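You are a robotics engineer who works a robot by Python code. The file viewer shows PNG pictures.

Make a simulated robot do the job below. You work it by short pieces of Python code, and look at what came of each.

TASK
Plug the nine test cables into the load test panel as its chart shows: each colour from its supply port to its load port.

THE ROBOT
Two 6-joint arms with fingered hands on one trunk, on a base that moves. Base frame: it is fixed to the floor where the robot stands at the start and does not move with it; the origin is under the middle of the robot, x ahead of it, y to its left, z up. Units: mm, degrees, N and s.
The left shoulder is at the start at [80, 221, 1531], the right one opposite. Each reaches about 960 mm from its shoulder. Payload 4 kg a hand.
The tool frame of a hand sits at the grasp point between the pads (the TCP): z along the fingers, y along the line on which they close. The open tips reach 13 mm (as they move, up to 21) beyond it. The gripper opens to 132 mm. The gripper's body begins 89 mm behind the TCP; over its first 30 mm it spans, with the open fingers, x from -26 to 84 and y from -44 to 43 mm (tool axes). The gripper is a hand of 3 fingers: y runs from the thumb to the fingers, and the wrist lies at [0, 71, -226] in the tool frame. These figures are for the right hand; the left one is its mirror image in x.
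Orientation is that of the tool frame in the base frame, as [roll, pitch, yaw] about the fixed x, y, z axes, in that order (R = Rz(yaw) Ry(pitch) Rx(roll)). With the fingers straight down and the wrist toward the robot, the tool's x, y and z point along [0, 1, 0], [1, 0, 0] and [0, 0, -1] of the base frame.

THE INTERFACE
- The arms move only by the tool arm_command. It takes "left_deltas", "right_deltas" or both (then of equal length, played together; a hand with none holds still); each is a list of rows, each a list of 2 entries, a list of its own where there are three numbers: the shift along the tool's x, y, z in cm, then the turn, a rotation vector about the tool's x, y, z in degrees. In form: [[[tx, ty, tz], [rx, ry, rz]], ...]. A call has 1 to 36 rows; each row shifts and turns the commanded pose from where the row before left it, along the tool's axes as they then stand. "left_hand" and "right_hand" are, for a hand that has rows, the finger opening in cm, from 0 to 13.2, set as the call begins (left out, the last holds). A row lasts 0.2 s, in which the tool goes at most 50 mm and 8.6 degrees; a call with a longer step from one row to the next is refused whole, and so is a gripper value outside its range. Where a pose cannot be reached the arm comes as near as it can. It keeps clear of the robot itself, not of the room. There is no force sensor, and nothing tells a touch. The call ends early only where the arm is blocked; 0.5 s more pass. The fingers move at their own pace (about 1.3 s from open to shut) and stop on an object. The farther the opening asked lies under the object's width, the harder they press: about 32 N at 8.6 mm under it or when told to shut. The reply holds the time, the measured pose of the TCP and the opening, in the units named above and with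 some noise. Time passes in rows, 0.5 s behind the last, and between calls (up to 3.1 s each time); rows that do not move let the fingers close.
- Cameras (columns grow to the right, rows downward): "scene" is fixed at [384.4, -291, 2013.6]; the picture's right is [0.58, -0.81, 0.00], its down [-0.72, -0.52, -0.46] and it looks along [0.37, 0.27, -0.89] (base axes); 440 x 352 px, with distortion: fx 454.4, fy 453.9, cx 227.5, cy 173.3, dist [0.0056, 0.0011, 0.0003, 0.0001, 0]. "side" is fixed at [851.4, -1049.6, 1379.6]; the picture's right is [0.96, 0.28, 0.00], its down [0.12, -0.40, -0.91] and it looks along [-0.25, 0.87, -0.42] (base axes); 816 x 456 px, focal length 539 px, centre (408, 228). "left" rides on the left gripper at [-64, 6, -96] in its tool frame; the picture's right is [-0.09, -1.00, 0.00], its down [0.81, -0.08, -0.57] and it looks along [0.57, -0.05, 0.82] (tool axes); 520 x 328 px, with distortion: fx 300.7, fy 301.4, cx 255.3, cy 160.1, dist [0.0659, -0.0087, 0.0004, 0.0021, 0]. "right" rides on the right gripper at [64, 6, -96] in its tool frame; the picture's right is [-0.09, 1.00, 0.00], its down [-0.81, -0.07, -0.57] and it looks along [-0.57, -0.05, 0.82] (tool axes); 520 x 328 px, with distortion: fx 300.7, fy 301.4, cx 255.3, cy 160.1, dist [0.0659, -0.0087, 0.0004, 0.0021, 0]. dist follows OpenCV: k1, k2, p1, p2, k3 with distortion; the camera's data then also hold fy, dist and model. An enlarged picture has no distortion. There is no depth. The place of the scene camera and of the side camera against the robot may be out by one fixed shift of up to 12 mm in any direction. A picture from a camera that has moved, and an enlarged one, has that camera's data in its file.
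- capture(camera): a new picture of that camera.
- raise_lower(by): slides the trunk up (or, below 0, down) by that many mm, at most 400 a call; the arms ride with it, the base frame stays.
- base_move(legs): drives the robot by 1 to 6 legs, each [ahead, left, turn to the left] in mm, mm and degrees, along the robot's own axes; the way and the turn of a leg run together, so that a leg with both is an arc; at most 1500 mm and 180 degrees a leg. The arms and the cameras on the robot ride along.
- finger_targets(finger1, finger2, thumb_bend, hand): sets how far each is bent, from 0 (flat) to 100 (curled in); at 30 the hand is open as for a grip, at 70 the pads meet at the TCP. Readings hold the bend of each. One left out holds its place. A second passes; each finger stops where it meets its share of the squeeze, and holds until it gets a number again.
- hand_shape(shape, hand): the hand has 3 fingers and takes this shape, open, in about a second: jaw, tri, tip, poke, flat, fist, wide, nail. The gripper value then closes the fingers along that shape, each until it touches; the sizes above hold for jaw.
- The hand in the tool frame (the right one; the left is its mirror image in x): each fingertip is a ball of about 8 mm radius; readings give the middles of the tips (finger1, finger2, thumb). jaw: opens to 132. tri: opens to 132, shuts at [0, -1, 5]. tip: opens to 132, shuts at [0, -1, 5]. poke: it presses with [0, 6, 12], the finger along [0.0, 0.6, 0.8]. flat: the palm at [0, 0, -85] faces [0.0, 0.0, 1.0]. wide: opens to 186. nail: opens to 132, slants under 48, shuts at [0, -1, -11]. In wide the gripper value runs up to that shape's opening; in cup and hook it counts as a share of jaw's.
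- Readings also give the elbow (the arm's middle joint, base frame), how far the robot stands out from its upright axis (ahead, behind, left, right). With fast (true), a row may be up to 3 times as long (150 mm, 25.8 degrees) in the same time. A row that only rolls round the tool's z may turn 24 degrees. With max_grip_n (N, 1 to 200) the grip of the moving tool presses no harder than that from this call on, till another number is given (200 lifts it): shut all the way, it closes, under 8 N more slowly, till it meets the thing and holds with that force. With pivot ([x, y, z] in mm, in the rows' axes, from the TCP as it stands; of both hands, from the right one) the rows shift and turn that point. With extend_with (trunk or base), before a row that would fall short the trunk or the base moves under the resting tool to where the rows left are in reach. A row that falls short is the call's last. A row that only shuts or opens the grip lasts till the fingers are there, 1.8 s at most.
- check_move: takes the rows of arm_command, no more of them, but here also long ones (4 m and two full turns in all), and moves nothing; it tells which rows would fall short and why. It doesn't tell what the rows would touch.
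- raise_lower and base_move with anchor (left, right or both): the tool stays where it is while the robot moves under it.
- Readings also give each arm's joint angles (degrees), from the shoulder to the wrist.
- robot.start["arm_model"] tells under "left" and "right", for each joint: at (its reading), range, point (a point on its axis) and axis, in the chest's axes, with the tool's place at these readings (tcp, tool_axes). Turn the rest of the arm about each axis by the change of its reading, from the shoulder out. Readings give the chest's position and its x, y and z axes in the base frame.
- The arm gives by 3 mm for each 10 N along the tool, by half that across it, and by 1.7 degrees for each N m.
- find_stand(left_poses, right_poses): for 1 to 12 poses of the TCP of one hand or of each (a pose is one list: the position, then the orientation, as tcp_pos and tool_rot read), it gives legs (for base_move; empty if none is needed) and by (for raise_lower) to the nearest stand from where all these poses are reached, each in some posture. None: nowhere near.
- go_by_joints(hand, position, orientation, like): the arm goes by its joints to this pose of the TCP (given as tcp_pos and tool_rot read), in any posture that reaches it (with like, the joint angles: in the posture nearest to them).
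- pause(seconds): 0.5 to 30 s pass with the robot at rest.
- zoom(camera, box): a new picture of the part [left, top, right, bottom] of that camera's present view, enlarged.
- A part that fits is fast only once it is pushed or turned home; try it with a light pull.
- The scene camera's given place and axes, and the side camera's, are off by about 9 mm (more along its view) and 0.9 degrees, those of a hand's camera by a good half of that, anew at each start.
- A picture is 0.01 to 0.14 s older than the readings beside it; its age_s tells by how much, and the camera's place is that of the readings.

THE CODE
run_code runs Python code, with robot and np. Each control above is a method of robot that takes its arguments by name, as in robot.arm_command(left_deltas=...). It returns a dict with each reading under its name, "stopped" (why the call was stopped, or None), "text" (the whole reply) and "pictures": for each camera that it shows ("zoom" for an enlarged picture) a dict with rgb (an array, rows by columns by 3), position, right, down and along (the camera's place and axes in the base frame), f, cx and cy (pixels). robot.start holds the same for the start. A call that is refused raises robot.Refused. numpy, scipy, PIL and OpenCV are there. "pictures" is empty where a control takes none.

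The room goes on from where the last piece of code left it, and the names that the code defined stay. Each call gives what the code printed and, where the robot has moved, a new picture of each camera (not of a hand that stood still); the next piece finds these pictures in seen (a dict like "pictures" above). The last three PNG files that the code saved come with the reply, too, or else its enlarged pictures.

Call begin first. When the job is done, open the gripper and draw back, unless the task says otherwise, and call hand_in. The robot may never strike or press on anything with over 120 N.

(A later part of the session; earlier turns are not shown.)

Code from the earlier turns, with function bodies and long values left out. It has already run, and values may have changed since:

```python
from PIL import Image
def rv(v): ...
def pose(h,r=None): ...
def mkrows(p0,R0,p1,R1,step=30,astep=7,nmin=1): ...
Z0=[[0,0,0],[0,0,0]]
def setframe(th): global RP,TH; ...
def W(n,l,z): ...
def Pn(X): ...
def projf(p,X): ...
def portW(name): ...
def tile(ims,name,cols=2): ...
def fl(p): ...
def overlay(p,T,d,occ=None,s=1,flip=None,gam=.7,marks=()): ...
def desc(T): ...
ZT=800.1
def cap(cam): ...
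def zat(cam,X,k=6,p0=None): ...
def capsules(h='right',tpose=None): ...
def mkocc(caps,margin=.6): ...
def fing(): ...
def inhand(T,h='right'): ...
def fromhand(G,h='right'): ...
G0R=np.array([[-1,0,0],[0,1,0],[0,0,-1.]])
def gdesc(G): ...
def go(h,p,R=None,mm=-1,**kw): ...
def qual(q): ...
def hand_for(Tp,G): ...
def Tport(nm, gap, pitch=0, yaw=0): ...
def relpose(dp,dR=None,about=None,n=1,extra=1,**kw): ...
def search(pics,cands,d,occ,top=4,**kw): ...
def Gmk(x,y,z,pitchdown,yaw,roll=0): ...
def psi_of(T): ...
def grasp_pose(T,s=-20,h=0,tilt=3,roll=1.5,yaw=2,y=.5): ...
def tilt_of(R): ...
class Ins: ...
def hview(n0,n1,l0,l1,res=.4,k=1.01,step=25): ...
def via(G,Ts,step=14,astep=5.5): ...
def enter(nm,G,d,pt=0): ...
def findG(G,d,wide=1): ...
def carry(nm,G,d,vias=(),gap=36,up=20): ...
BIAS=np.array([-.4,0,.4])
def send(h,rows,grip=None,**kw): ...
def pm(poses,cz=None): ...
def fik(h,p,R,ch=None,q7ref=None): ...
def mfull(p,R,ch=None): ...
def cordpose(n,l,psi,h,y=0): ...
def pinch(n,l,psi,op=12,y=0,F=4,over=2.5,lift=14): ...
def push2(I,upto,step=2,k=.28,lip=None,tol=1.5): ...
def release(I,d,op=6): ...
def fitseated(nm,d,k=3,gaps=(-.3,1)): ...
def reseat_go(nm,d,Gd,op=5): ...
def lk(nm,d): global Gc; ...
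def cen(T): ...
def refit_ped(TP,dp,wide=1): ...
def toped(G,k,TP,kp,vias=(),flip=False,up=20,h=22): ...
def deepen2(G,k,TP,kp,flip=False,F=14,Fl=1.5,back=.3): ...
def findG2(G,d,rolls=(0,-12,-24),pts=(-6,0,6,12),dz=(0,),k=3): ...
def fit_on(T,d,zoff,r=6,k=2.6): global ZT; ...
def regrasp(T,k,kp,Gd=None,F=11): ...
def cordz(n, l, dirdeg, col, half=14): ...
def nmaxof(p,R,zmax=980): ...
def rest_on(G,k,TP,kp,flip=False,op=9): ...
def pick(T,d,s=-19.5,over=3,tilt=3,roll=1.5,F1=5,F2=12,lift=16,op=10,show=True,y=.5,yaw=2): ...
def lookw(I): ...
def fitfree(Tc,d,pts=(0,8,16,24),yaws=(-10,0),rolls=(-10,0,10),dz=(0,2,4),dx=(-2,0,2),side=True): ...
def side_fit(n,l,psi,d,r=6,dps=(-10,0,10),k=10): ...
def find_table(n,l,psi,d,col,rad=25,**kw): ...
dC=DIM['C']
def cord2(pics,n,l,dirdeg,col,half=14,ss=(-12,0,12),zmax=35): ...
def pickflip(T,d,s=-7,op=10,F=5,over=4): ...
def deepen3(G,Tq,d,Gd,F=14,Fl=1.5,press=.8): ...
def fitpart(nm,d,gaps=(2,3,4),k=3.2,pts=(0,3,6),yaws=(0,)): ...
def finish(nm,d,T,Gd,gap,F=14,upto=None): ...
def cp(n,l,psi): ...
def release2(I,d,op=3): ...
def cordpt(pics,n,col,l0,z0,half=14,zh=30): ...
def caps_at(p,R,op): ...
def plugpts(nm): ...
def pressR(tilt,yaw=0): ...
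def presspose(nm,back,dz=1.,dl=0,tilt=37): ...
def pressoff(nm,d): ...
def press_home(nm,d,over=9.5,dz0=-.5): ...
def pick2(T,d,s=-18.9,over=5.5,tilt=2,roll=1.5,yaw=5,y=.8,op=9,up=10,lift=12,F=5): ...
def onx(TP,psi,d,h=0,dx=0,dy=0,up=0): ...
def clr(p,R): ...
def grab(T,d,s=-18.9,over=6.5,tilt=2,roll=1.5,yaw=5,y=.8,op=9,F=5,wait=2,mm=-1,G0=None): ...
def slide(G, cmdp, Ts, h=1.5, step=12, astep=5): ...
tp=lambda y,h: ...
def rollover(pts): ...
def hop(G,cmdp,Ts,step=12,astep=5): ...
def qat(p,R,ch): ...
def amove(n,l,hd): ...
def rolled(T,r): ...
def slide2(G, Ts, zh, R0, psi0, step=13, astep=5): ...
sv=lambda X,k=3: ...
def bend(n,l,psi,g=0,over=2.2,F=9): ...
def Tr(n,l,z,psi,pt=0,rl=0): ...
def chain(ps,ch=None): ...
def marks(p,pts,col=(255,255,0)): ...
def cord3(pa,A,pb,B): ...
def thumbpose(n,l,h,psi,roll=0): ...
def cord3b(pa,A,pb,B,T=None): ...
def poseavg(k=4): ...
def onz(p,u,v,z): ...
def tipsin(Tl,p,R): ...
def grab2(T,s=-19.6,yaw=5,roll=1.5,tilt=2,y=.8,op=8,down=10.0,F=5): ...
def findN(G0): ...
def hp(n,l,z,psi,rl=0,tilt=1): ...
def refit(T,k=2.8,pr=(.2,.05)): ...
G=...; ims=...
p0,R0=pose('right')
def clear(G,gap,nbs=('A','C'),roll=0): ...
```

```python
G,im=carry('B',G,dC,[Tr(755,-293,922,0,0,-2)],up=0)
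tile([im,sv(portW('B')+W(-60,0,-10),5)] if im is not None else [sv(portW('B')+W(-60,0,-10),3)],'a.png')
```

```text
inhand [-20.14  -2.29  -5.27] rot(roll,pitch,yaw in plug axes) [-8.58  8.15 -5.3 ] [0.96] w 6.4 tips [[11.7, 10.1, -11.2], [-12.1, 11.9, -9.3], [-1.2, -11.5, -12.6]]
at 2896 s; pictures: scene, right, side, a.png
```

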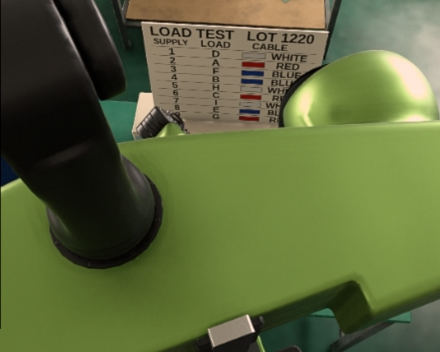

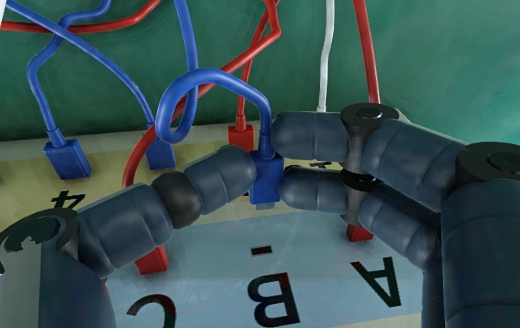

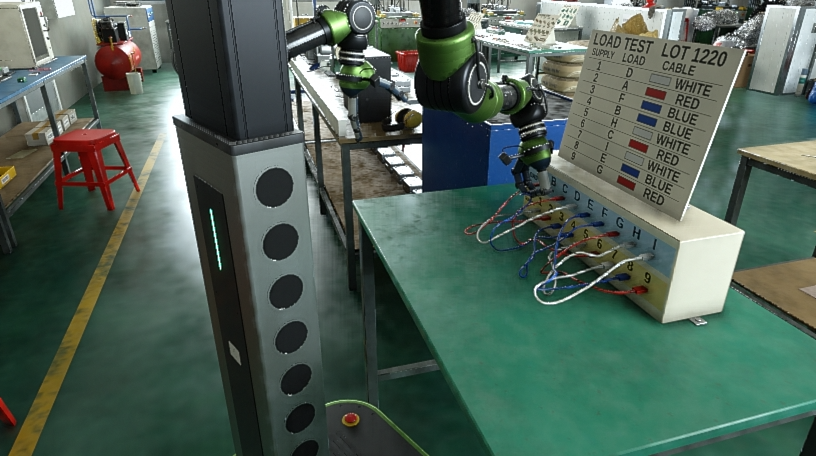

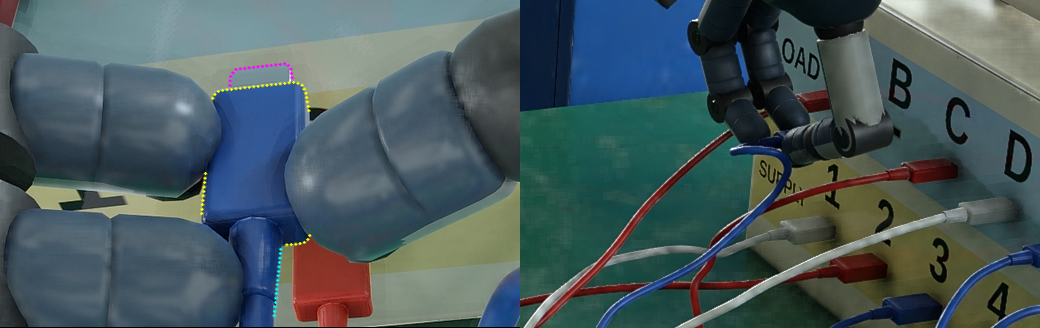

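```python
I=enter('B',G,dC)
print([k for k in vars(I)] if I else None)
ims=[zat('right',portW('B')+W(-10,0,0),3.2)['rgb'],sv(portW('B')+W(-15,0,0),12)]
tile(ims,'a.png')
```

```text
t2895.5 tip-port [-30.39   0.51  -0.38] ypr [ 0.5 -1.5  1.4] | G [-20.06  -2.27  -5.39] [-8.7  8.2 -5.3] B [1.0] w 6.4
t2896.5 tip-port [-11.35  -0.57   0.08] ypr [-0.2 -0.2 -0.1] | G [-20.05  -2.29  -5.31] [-9.   8.2 -5.2] B [0.96] w 6.4
c-11.7 tip [-11.3  -0.6   0.1] ypr [-0. -0. -0.] sh 5.74 G [-20.1  -2.3  -5.3] [-9.  8. -5.] 0.96 B
c-7.7 tip [-7.1  0.  -1.1] ypr [-0. -0. -0.] sh 5.74 G [-20.   -2.3  -5.3] [-9.  8. -5.] 0.94 B
c-5.4 tip [-4.9 -0.5 -0.3] ypr [-0. -0. -0.] sh 5.74 G [-20.1  -2.3  -5.3] [-9.  8. -5.] 0.96 B
c-3.0 tip [-2.8 -1.2  0.7] ypr [-0. -0. -0.] sh 5.74 G [-20.1  -2.3  -5.3] [-9.  8. -5.] 0.98 B'
tilt 7.5 need 5.4
['nm', 'd', 'G', 'acc', 'off', 'ims', 'm', 'cmd', 'sg', 'g0']
at 2899 s; pictures: scene, right, side, a.png
```

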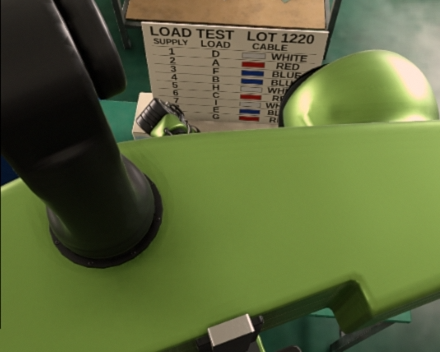

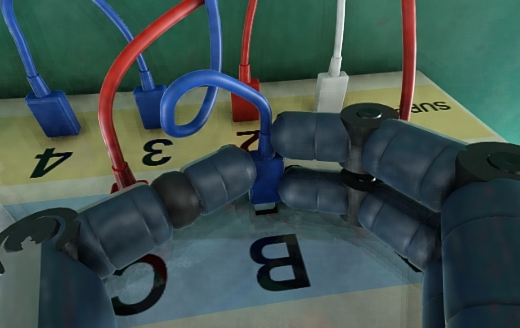

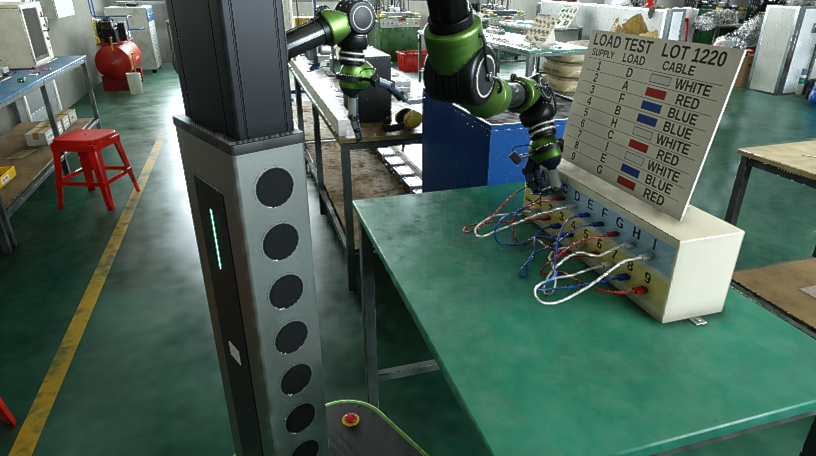

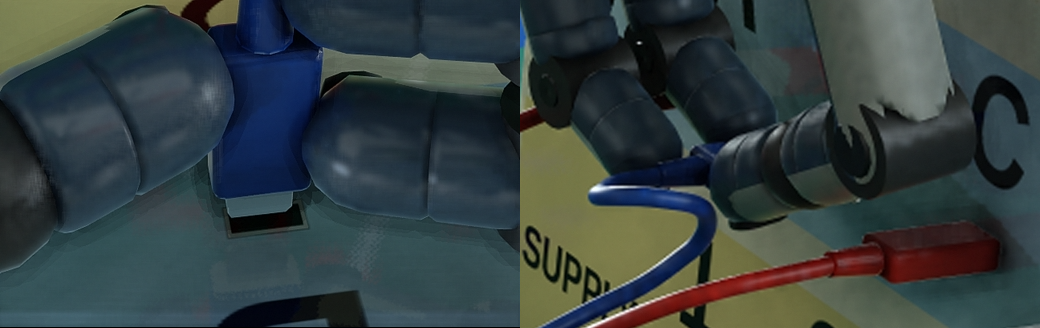

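```python
I.to(-2.2); I.look()
ims=[zat('right',portW('B')+W(-5,0,0),5)['rgb']]+list(I.ims[-1:])
tile(ims,'a.png')
```

```text
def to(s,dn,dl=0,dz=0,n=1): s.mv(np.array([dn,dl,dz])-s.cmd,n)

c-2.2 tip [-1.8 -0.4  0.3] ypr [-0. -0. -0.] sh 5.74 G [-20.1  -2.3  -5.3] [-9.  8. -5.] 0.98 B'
at 2900 s; pictures: scene, side, a.png
```

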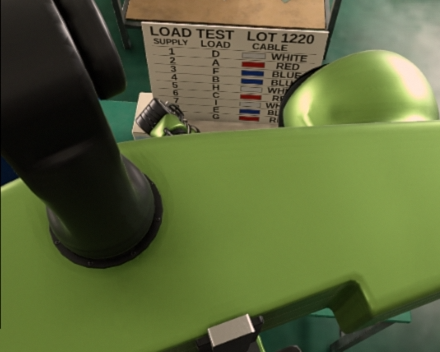

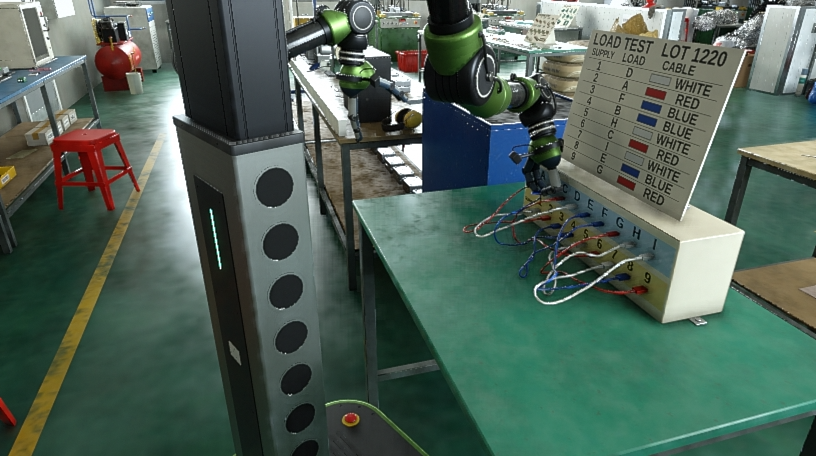

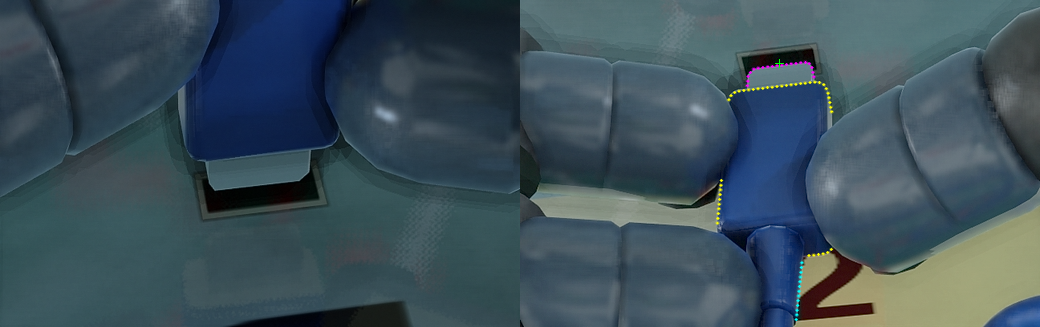

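```python
ok=push2(I,5.5); print(ok,getattr(I,'dep',None),fing())
tile(list(I.ims[-3:])+[sv(portW('B')+W(-15,0,0),12)],'a.png')
```

```text
c1.5 tip [ 0.1 -0.5 -0.4] ypr [ 0. -2. -3.] sh 5.42 G [-19.7  -2.2  -4. ] [-12.  10.  -4.] 0.95 B'
c3.5 tip [ 1.2 -0.4 -0.7] ypr [-0. -2. -5.] sh 5.18 G [-19.7  -2.4  -3.6] [-14.  10.  -5.] 0.94 B'
c5.5 tip [ 2.4 -0.3 -1.1] ypr [ 0. -2. -7.] sh 4.98 G [-19.4  -2.2  -4.1] [-15.  10.  -4.] 1.0 B'
True 1.3199999999999994 w 6.7 tips [[11.7, 10.1, -11.2], [-11.3, 11.8, -9.3], [-1.2, -11.5, -12.6]]
at 2902 s; pictures: scene, right, side, a.png
```

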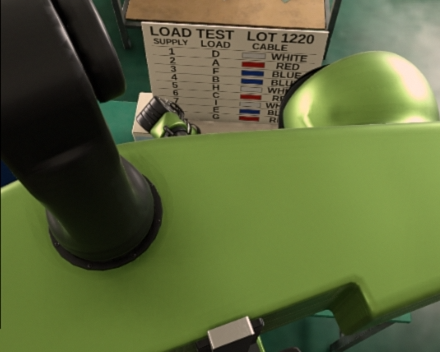

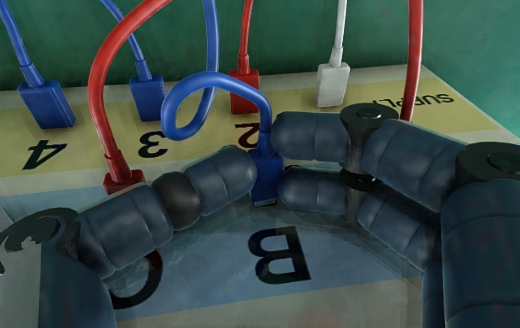

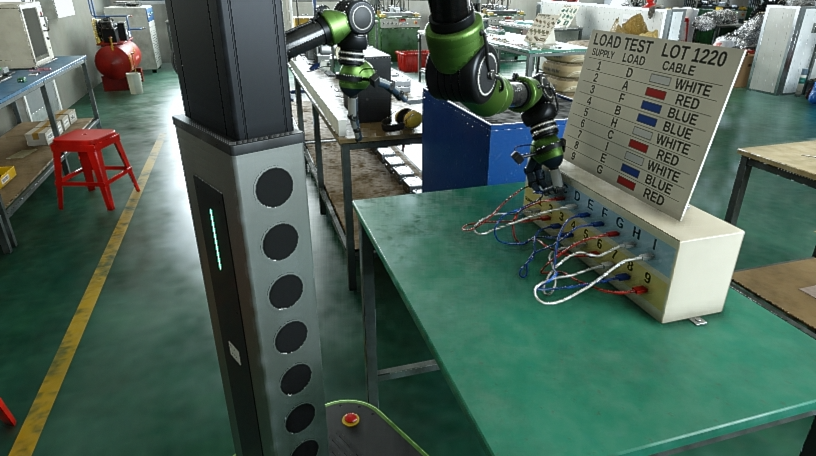

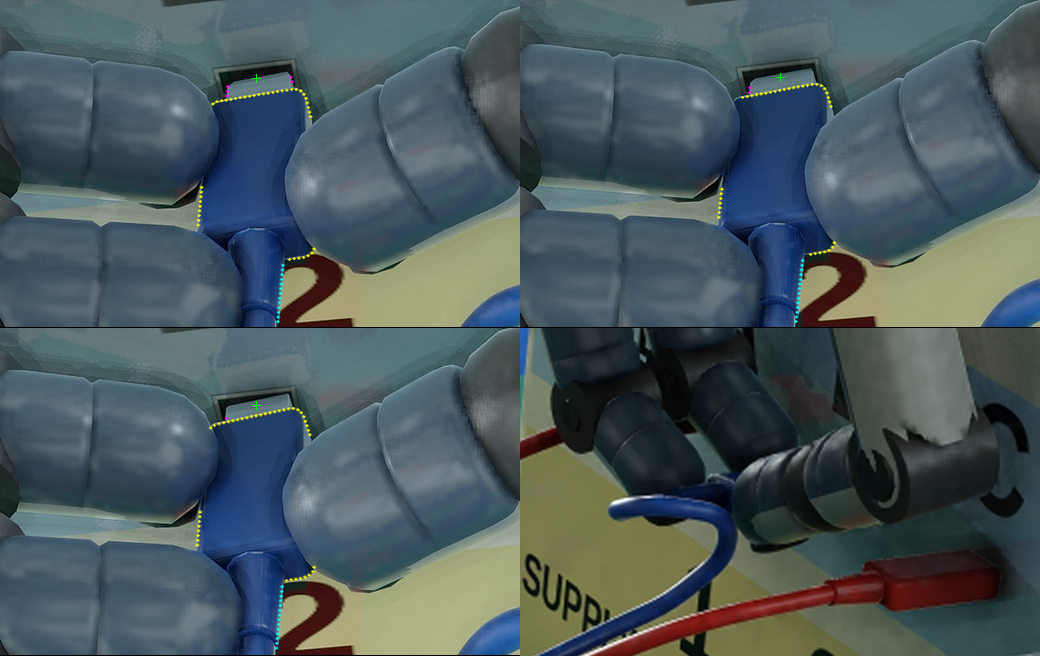

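```python
br=lambda im,g=.6:(255*(np.asarray(im)/255.)**g).astype(np.uint8)
a=br(fl(zat('right',portW('B')+W(-3,0,0),8)))
I.to(-1.5,I.cmd[1],I.cmd[2],n=2); I.look(False)
b=br(fl(zat('right',portW('B')+W(-3,0,0),8)))
tile([a,b,I.ims[-1]],'a.png'); print(I.cmd,BIAS,I.off,fing())
```

```text
c-1.5 tip [ 1.4  2.3 -4.9] ypr [ 3. -2. -3.] sh 7.22 G [-22.1  -1.6   0.4] [-11.  10.  -2.] 0.61 B
[-1.5  -0.09  0.14] [-0.4  0.   0.4] [array([-11.73,  -0.57,   0.47]), array([-11.22,  -0.57,  -0.25]), array([-11.26,  -1.04,   0.2 ]), array([-11.58,  -1.9 ,   1.27]), array([-11.42,  -1.45,   1.13])] w 6.3 tips [[11.7, 10.1, -11.2], [-11.6, 10.9, -9.6], [0.2, -10.4, -14.2]]
at 2903 s; pictures: scene, right, side, a.png
```

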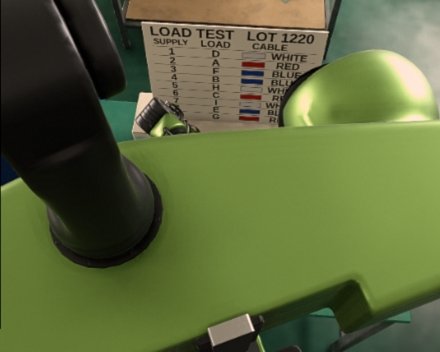

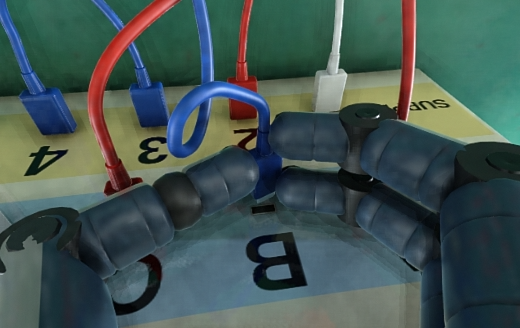

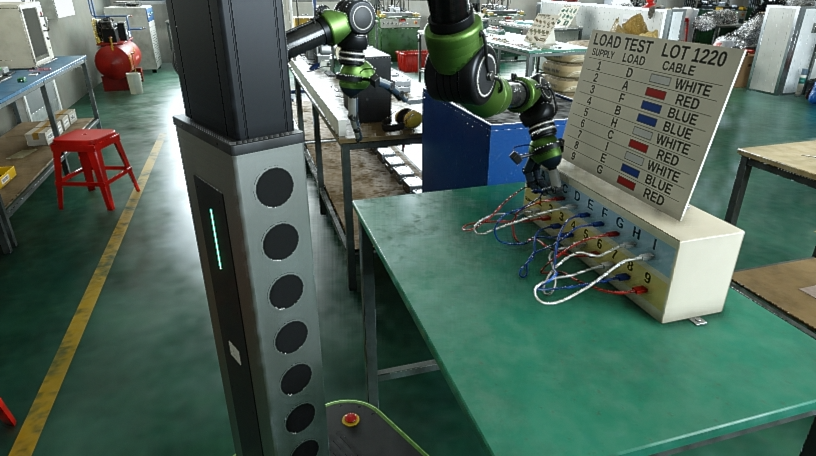

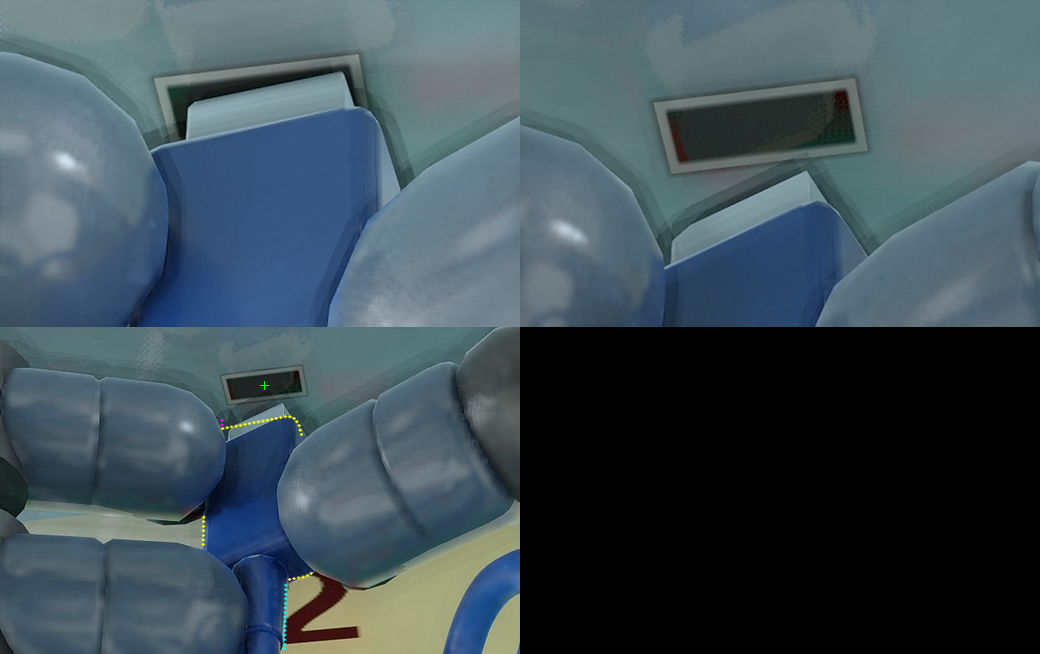

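```python
Gk=Gmk(-20,-2.3,-5.3,8,-5.3,-8.6)
Ts=[Tr(765,-290,918,0,0,-2),Tr(705,-330,918,3,0,-4),Tr(645,-395,895,3,-2,-6),Tr(612,-470,850,-5,-4,-8),Tr(606,-505,826,-12,-6,-8)]
ps=[hand_for(t,Gk) for t in Ts]; print(chain(ps))
rows=[]; p,R=pose('right')
for pn,Rn in ps: rows+=mkrows(p,R,pn,Rn,step=18,astep=4); p,R=pn,Rn
print(len(rows)); send('right',rows+[Z0]); print(Pn(pose('right')[0]),fing())
X=pose('right')[0]
tile([br(fl(zat('right',X,2.6)),.8),sv(X,6),cap('right')['rgb'],sv(W(660,-440,830),3)],'a.png')
```

```text
[15, 12, 12, 14, 19]
24
[ 588.45 -501.15  820.2 ] w 6.2 tips [[11.7, 10.1, -11.2], [-11.6, 10.9, -9.6], [0.2, -10.4, -14.2]]
at 2908 s; pictures: scene, right, side, a.png
```

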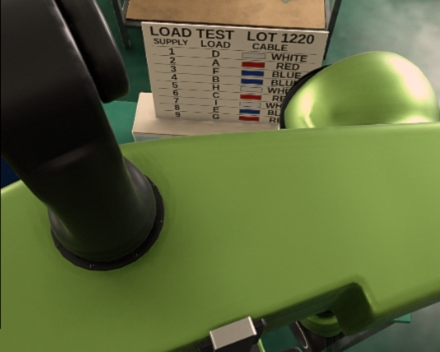

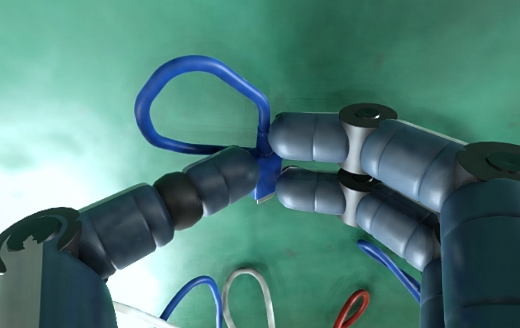

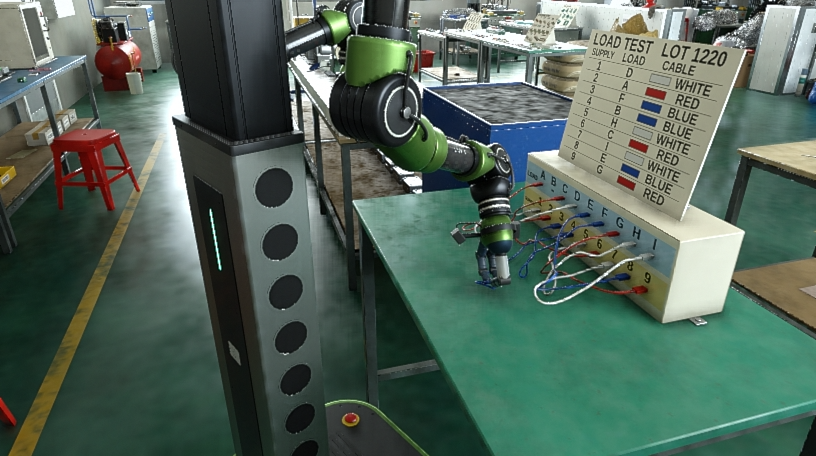

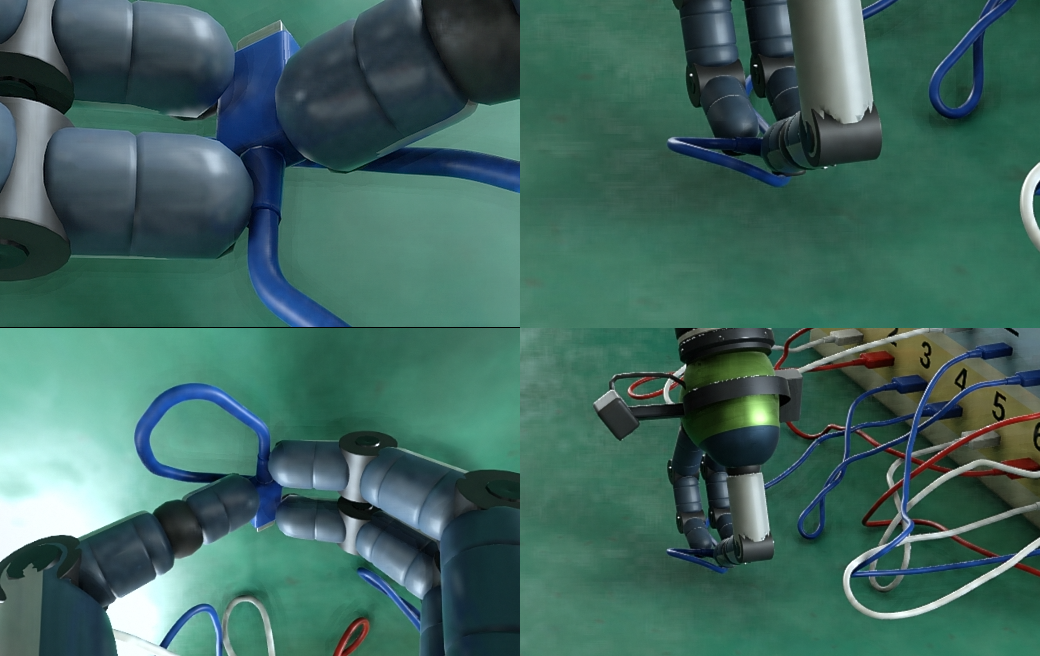

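```python
def findR(G0,rolls=(-50,-40,-30,-20),pts=(8,15,22),yws=(-10,-4,2)):
    c=[]
    for r_ in rolls:
        for pt in pts:
            for yw in yws:
                for dz in (-1.5,0,1.5):
                    for dy in (-1,1):
                        Rg=G0R@rv([0,0,yw])@rv([0,pt,0])@rv([r_,0,0]); cen=np.array([-1.5,dy,-7+dz]); c.append(fromhand((cen+Rg@[18,0,0],Rg)))
    X=pose('right')[0]+pose('right')[1]@[-8,0,-6]; pc=zat('right',X,3); oc=mkocc(capsules())
    T,_,q=search([pc],c,dC,oc,top=8,prior=(.05,.02)); print(desc(T),qual(q),gdesc(inhand(T))); return inhand(T),overlay(pc,T,dC,oc)
G,i0=findR(G)
pa=cap('right'); pb=zat('side',W(595,-490,812),7)
tile([i0,pa['rgb'],pb['rgb']],'a.png')
```

```text
pos [ 607.43 -505.4   822.08] yaw -10.3 pitch(up+) -10.8 roll -29.4 [1.0] inhand [-19.36  -2.25  -1.39] rot(roll,pitch,yaw in plug axes) [-30.03  13.22  -1.29]
at 2908 s; pictures: a.png
```

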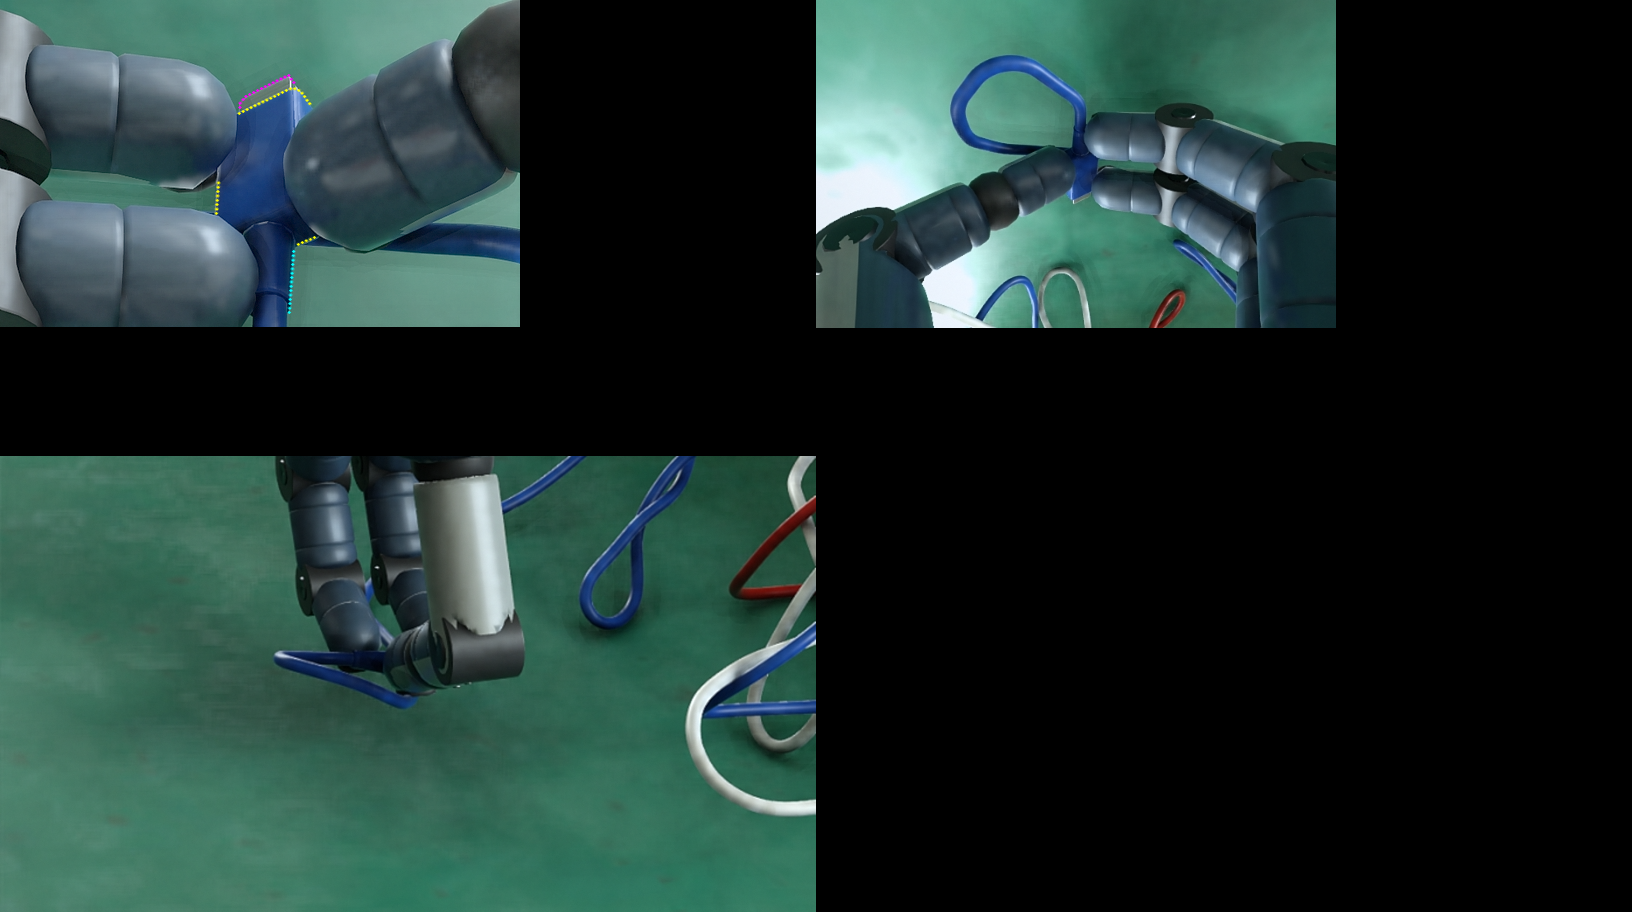

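```python
relpose(W(0,0,-10),n=4); send('right',[Z0])
G,i0=findR(G,rolls=(-38,-30,-22),pts=(8,13,18),yws=(-6,-1))
pa=zat('right',W(590,-500,803),1.5); pb=zat('side',W(595,-490,808),8)
tile([i0,br(fl(pa),.8),pb['rgb'][64:392,148:668],hview(530,680,-580,-420,.45)],'a.png'); print(Pn(pose('right')[0]))
```

```text
pos [ 605.8  -505.86  812.08] yaw -10.4 pitch(up+) -10.4 roll -29.8 [0.89] inhand [-19.52  -2.28  -1.21] rot(roll,pitch,yaw in plug axes) [-30.33  12.79  -1.44]
[ 586.66 -501.56  810.4 ]
at 2910 s; pictures: scene, right, side, a.png
```

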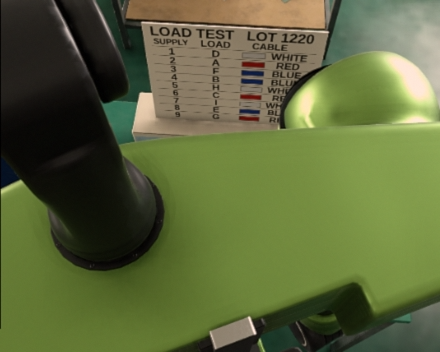

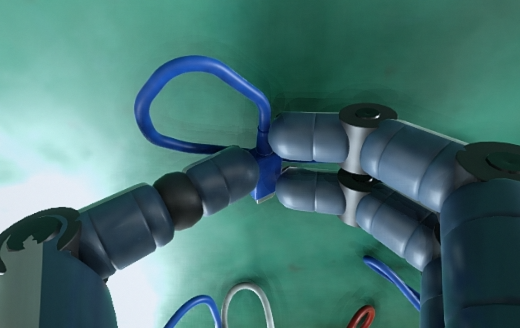

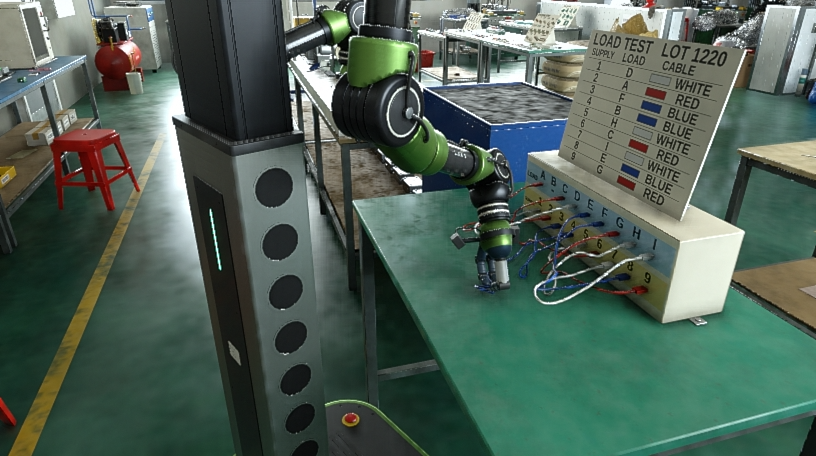

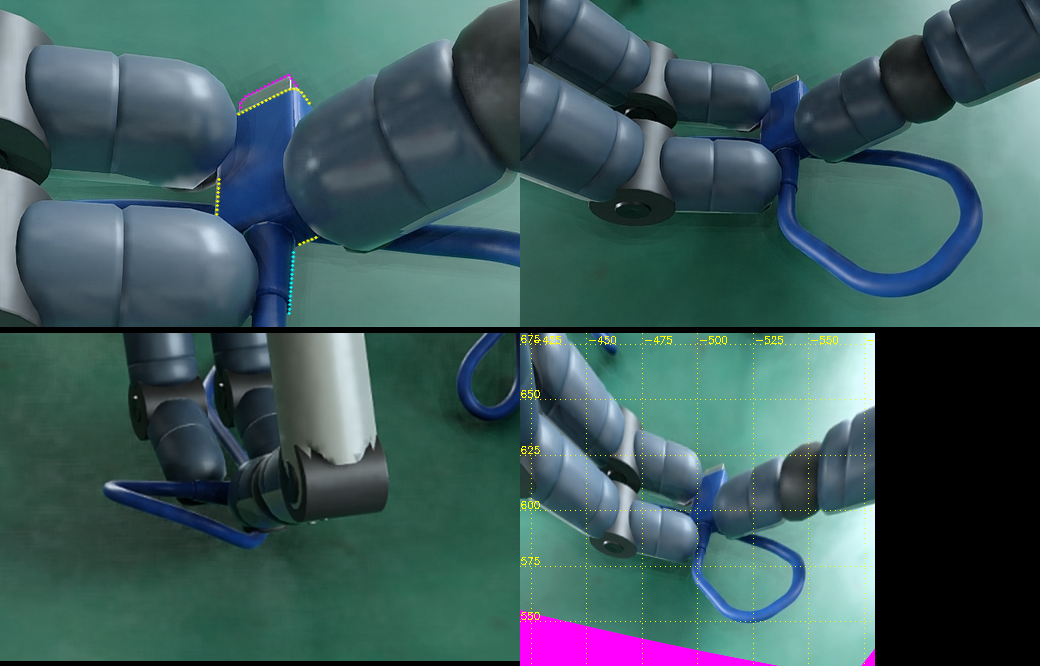

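```python
C=W(594,-503.5,810)
p0,R0=pose('right'); dR=rv([0,0,-30]); print(chain([(C+dR@(p0-C),dR@R0)]))
relpose(W(2,-1,0),dR,C,n=10); send('right',[Z0])
G,i0=findR(G,rolls=(-38,-30,-22),pts=(8,13,18),yws=(-6,-1))
pa=zat('right',W(590,-500,803),1.5); pb=zat('side',W(595,-490,808),8)
tile([i0,br(fl(pa),.8),pb['rgb'][64:392,148:668],hview(540,660,-560,-440,.33)],'a.png'); print(Pn(pose('right')[0]))
```

```text
[13]
pos [ 606.38 -513.01  812.88] yaw -40.0 pitch(up+) -13.2 roll -29.4 [0.9] inhand [-19.51  -2.08  -1.13] rot(roll,pitch,yaw in plug axes) [-29.69  15.55  -0.2 ]
[ 591.86 -499.87  811.2 ]
at 2913 s; pictures: scene, right, side, a.png
```

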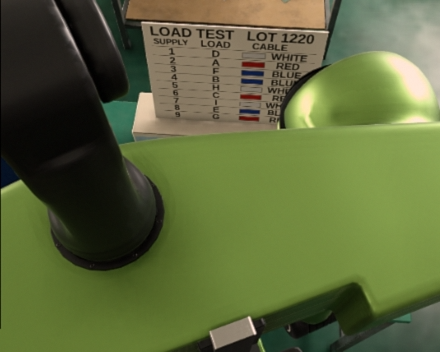

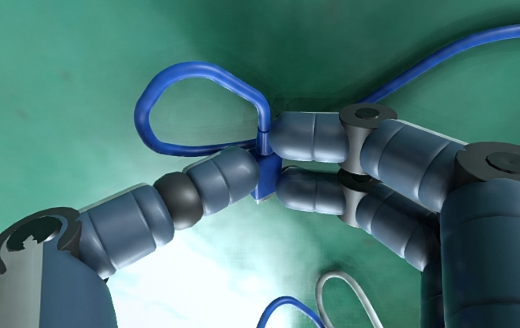

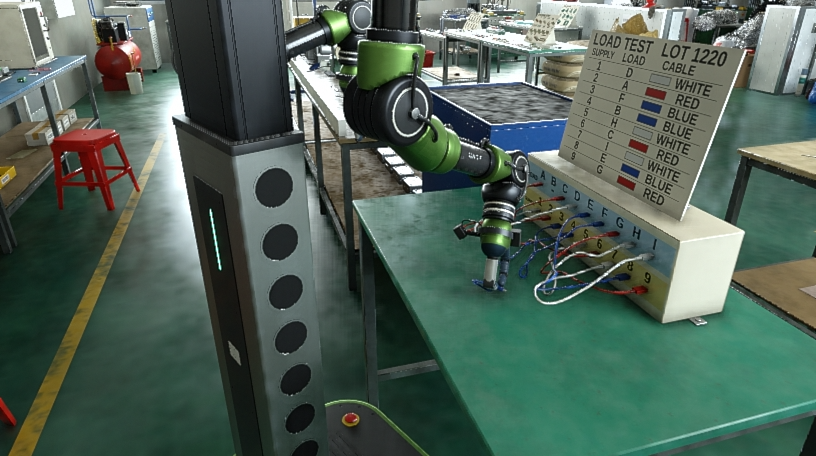

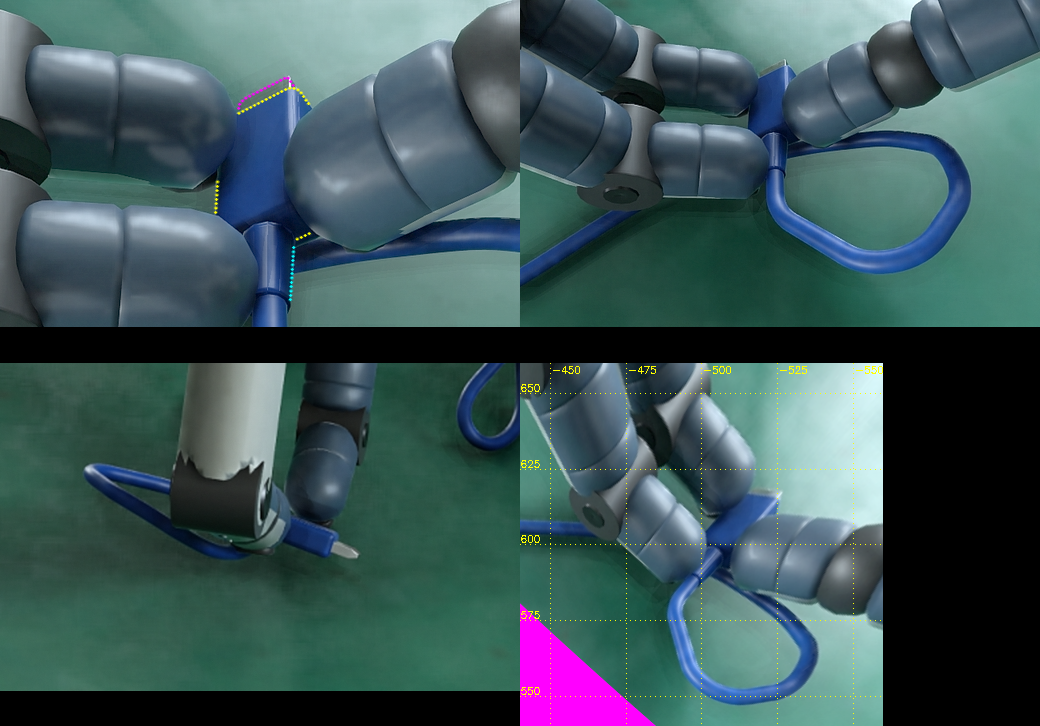

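```python
fw=RP@rv([0,0,-40])@np.array([1.,0,0])
relpose(-3.2*fw,n=2); relpose(W(0,0,-6),n=4); send('right',[Z0])
i0=br(fl(zat('right',W(592,-501,806),2.4)),.8); s0=sv(W(592,-501,806),10); print(Pn(pose('right')[0]),tilt_of(pose('right')[1]),fing())
send('right',[Z0]*2,grip=0,max_grip_n=1.5); i1=br(fl(zat('right',W(592,-501,806),2.4)),.8); print(fing())
send('right',[Z0]*3,grip=15.5,max_grip_n=200); i2=br(fl(zat('right',W(592,-501,806),2.4)),.8); s2=sv(W(592,-501,806),10); print(fing())
tile([i0,s0,i1,i1*0,i2,s2],'a.png')
```

```text
[ 587.63 -498.15  805.  ] 1.9043142973157092 w 6.2 tips [[11.7, 10.1, -11.2], [-11.6, 10.9, -9.6], [0.2, -10.4, -14.2]]
w 5.4 tips [[12.2, 9.9, -10.1], [-11.6, 10.9, -9.6], [-0.3, -12.3, -12.2]]
w 14.9 tips [[12.4, 15.1, -10.5], [-12.1, 14.8, -11.3], [-1.1, -17.1, -12.1]]
at 2917 s; pictures: scene, right, side, a.png
```

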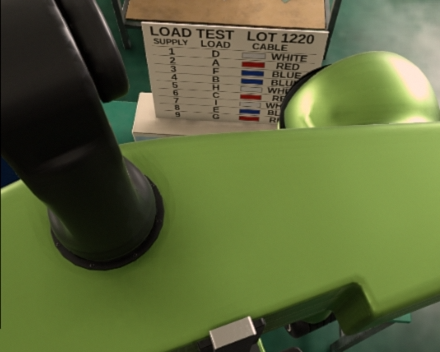

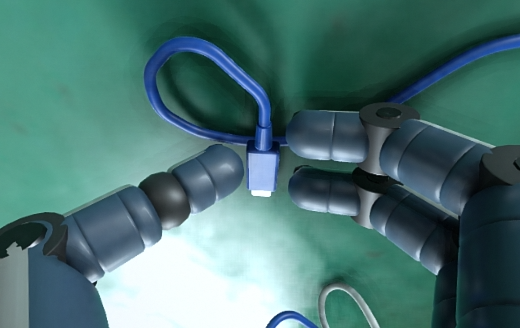

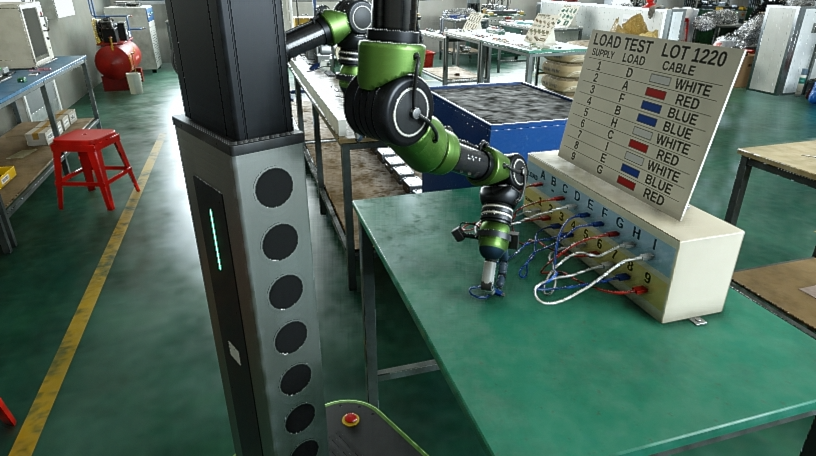

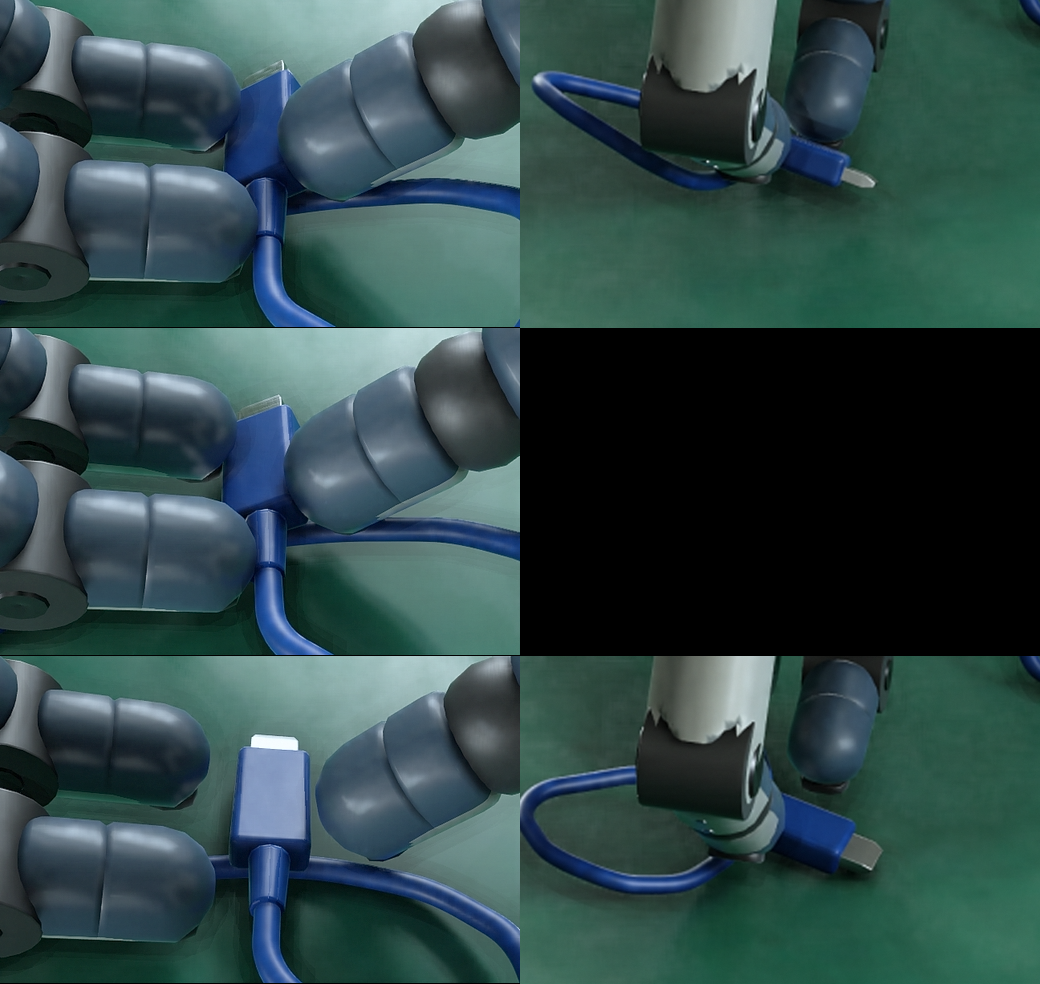

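```python
Tc=Tr(602.5,-511.5,803.4,-39,-9)
T,ims=fitfree(Tc,dC,pts=(-5,0,4),yaws=(-4,0,4),rolls=(-4,4),dz=(-1,1),dx=(-2,0,2))
Tl=(T[0]*[1,1,0]+[0,0,ZT+3.25],RP@rv([0,0,psi_of(T)]))
PW=zat('right',T[0]+T[1]@[-24,0,0],1.8)
from PIL import ImageDraw
def sgrid(p,Tl,z=802.2):
    im=Image.fromarray(br(p['rgb'],.8)); dr=ImageDraw.Draw(im)
    for s in range(-40,11,5):
        for y in range(-40,41,5):
            X=Tl[0]+Tl[1]@[s,y,0]; X[2]=z; u,v=projf(p,X)
            c=(255,255,0) if s%10==0 else (255,120,0)
            if s==-20: c=(255,0,0)
            dr.ellipse([u-1,v-1,u+1,v+1],fill=c)
    return np.asarray(im)[::-1,::-1]
tile(ims+[sgrid(PW,Tl)],'a.png')
```

```text
hand pos [ 602.22 -513.    802.4 ] yaw -42.1 pitch(up+) -9.7 roll 4.5 [0.97] inhand [-20.45  -3.49   3.16] rot(roll,pitch,yaw in plug axes) [ 4.   11.06 -6.65]
side pos [ 602.39 -510.1   802.55] yaw -42.4 pitch(up+) -9.4 roll 3.5 [0.97] inhand [-18.89  -1.04   3.  ] rot(roll,pitch,yaw in plug axes) [ 3.05 10.84 -6.78]
at 2917 s; pictures: a.png
```

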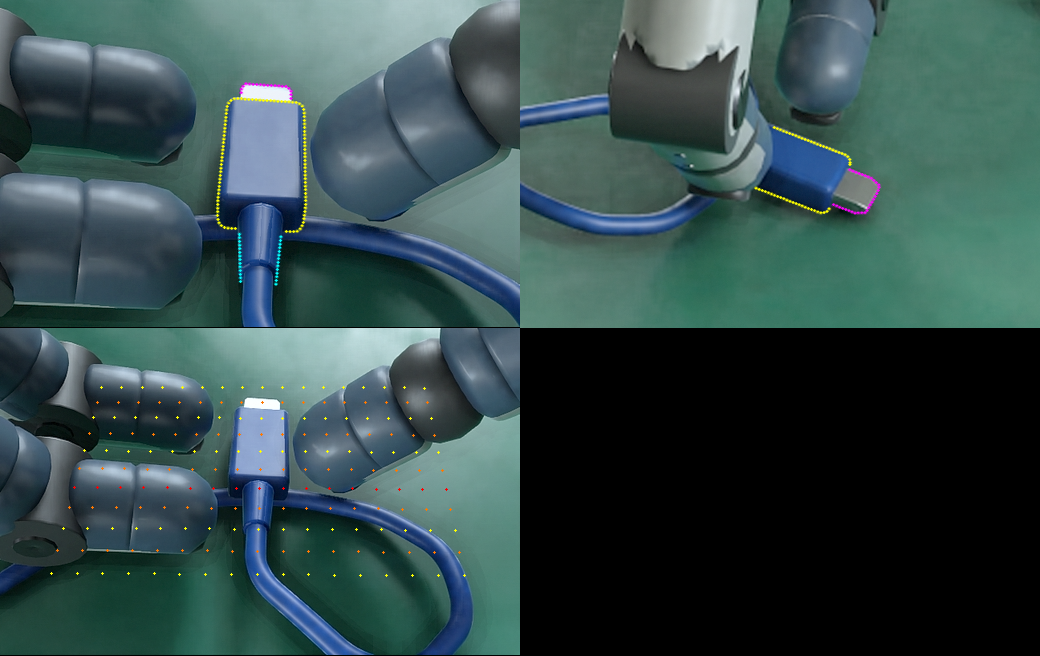

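```python
GP=dict(s=-19.6,tilt=-3,roll=1.2,yaw=10,y=-.2)
ps=[grasp_pose(Tl,h=h,**GP) for h in (7,-2)]; print(chain(ps))
go('right',*ps[0],step=4,astep=3,grip=18.6); send('right',[Z0]*2)
T,q,i0=refit(T); Gh=inhand(T); Tl=(T[0]*[1,1,0]+[0,0,ZT+3.25],RP@rv([0,0,psi_of(T)]))
p,R=grasp_pose(Tl,h=-2.2,**GP); CMD=(p,R)
go('right',p,R,step=3); send('right',[Z0]*2)
print(Pn(pose('right')[0]),tipsin(Tl,*pose('right')),fing())
T,q,i1=refit(T); Tl=(T[0]*[1,1,0]+[0,0,ZT+3.25],RP@rv([0,0,psi_of(T)])); print(tipsin(Tl,*pose('right')))
tile([i0,i1,sv(T[0]+T[1]@[-14,0,0],10),sgrid(zat('right',T[0]+T[1]@[-24,0,0],1.8),Tl)],'a.png')
```

```text
[12, 13]
pos [ 603.33 -512.56  802.37] yaw -42.2 pitch(up+) -10.1 roll 4.9 [1.0] inhand [-18.55  -3.61   1.1 ] rot(roll,pitch,yaw in plug axes) [ 7.2   6.93 -9.93]
[ 587.34 -499.74  798.3 ] [array([-34.9,  14.3,   9.7]), array([-11.4,  18.5,   8.4]), array([-16.7, -18.8,  10. ])] w 18.9 tips [[12.0, 17.6, -11.4], [-11.9, 17.5, -11.4], [0.1, -18.3, -11.3]]
pos [ 602.5  -512.77  803.15] yaw -42.2 pitch(up+) -10.1 roll 4.3 [0.99] inhand [-19.48  -3.25  -5.78] rot(roll,pitch,yaw in plug axes) [  7.17   6.83 -10.47]
[array([-34.4,  15.1,   9.7]), array([-11. ,  19.3,   8.4]), array([-16.2, -18.1,  10. ])]
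at 2920 s; pictures: scene, right, side, a.png
```

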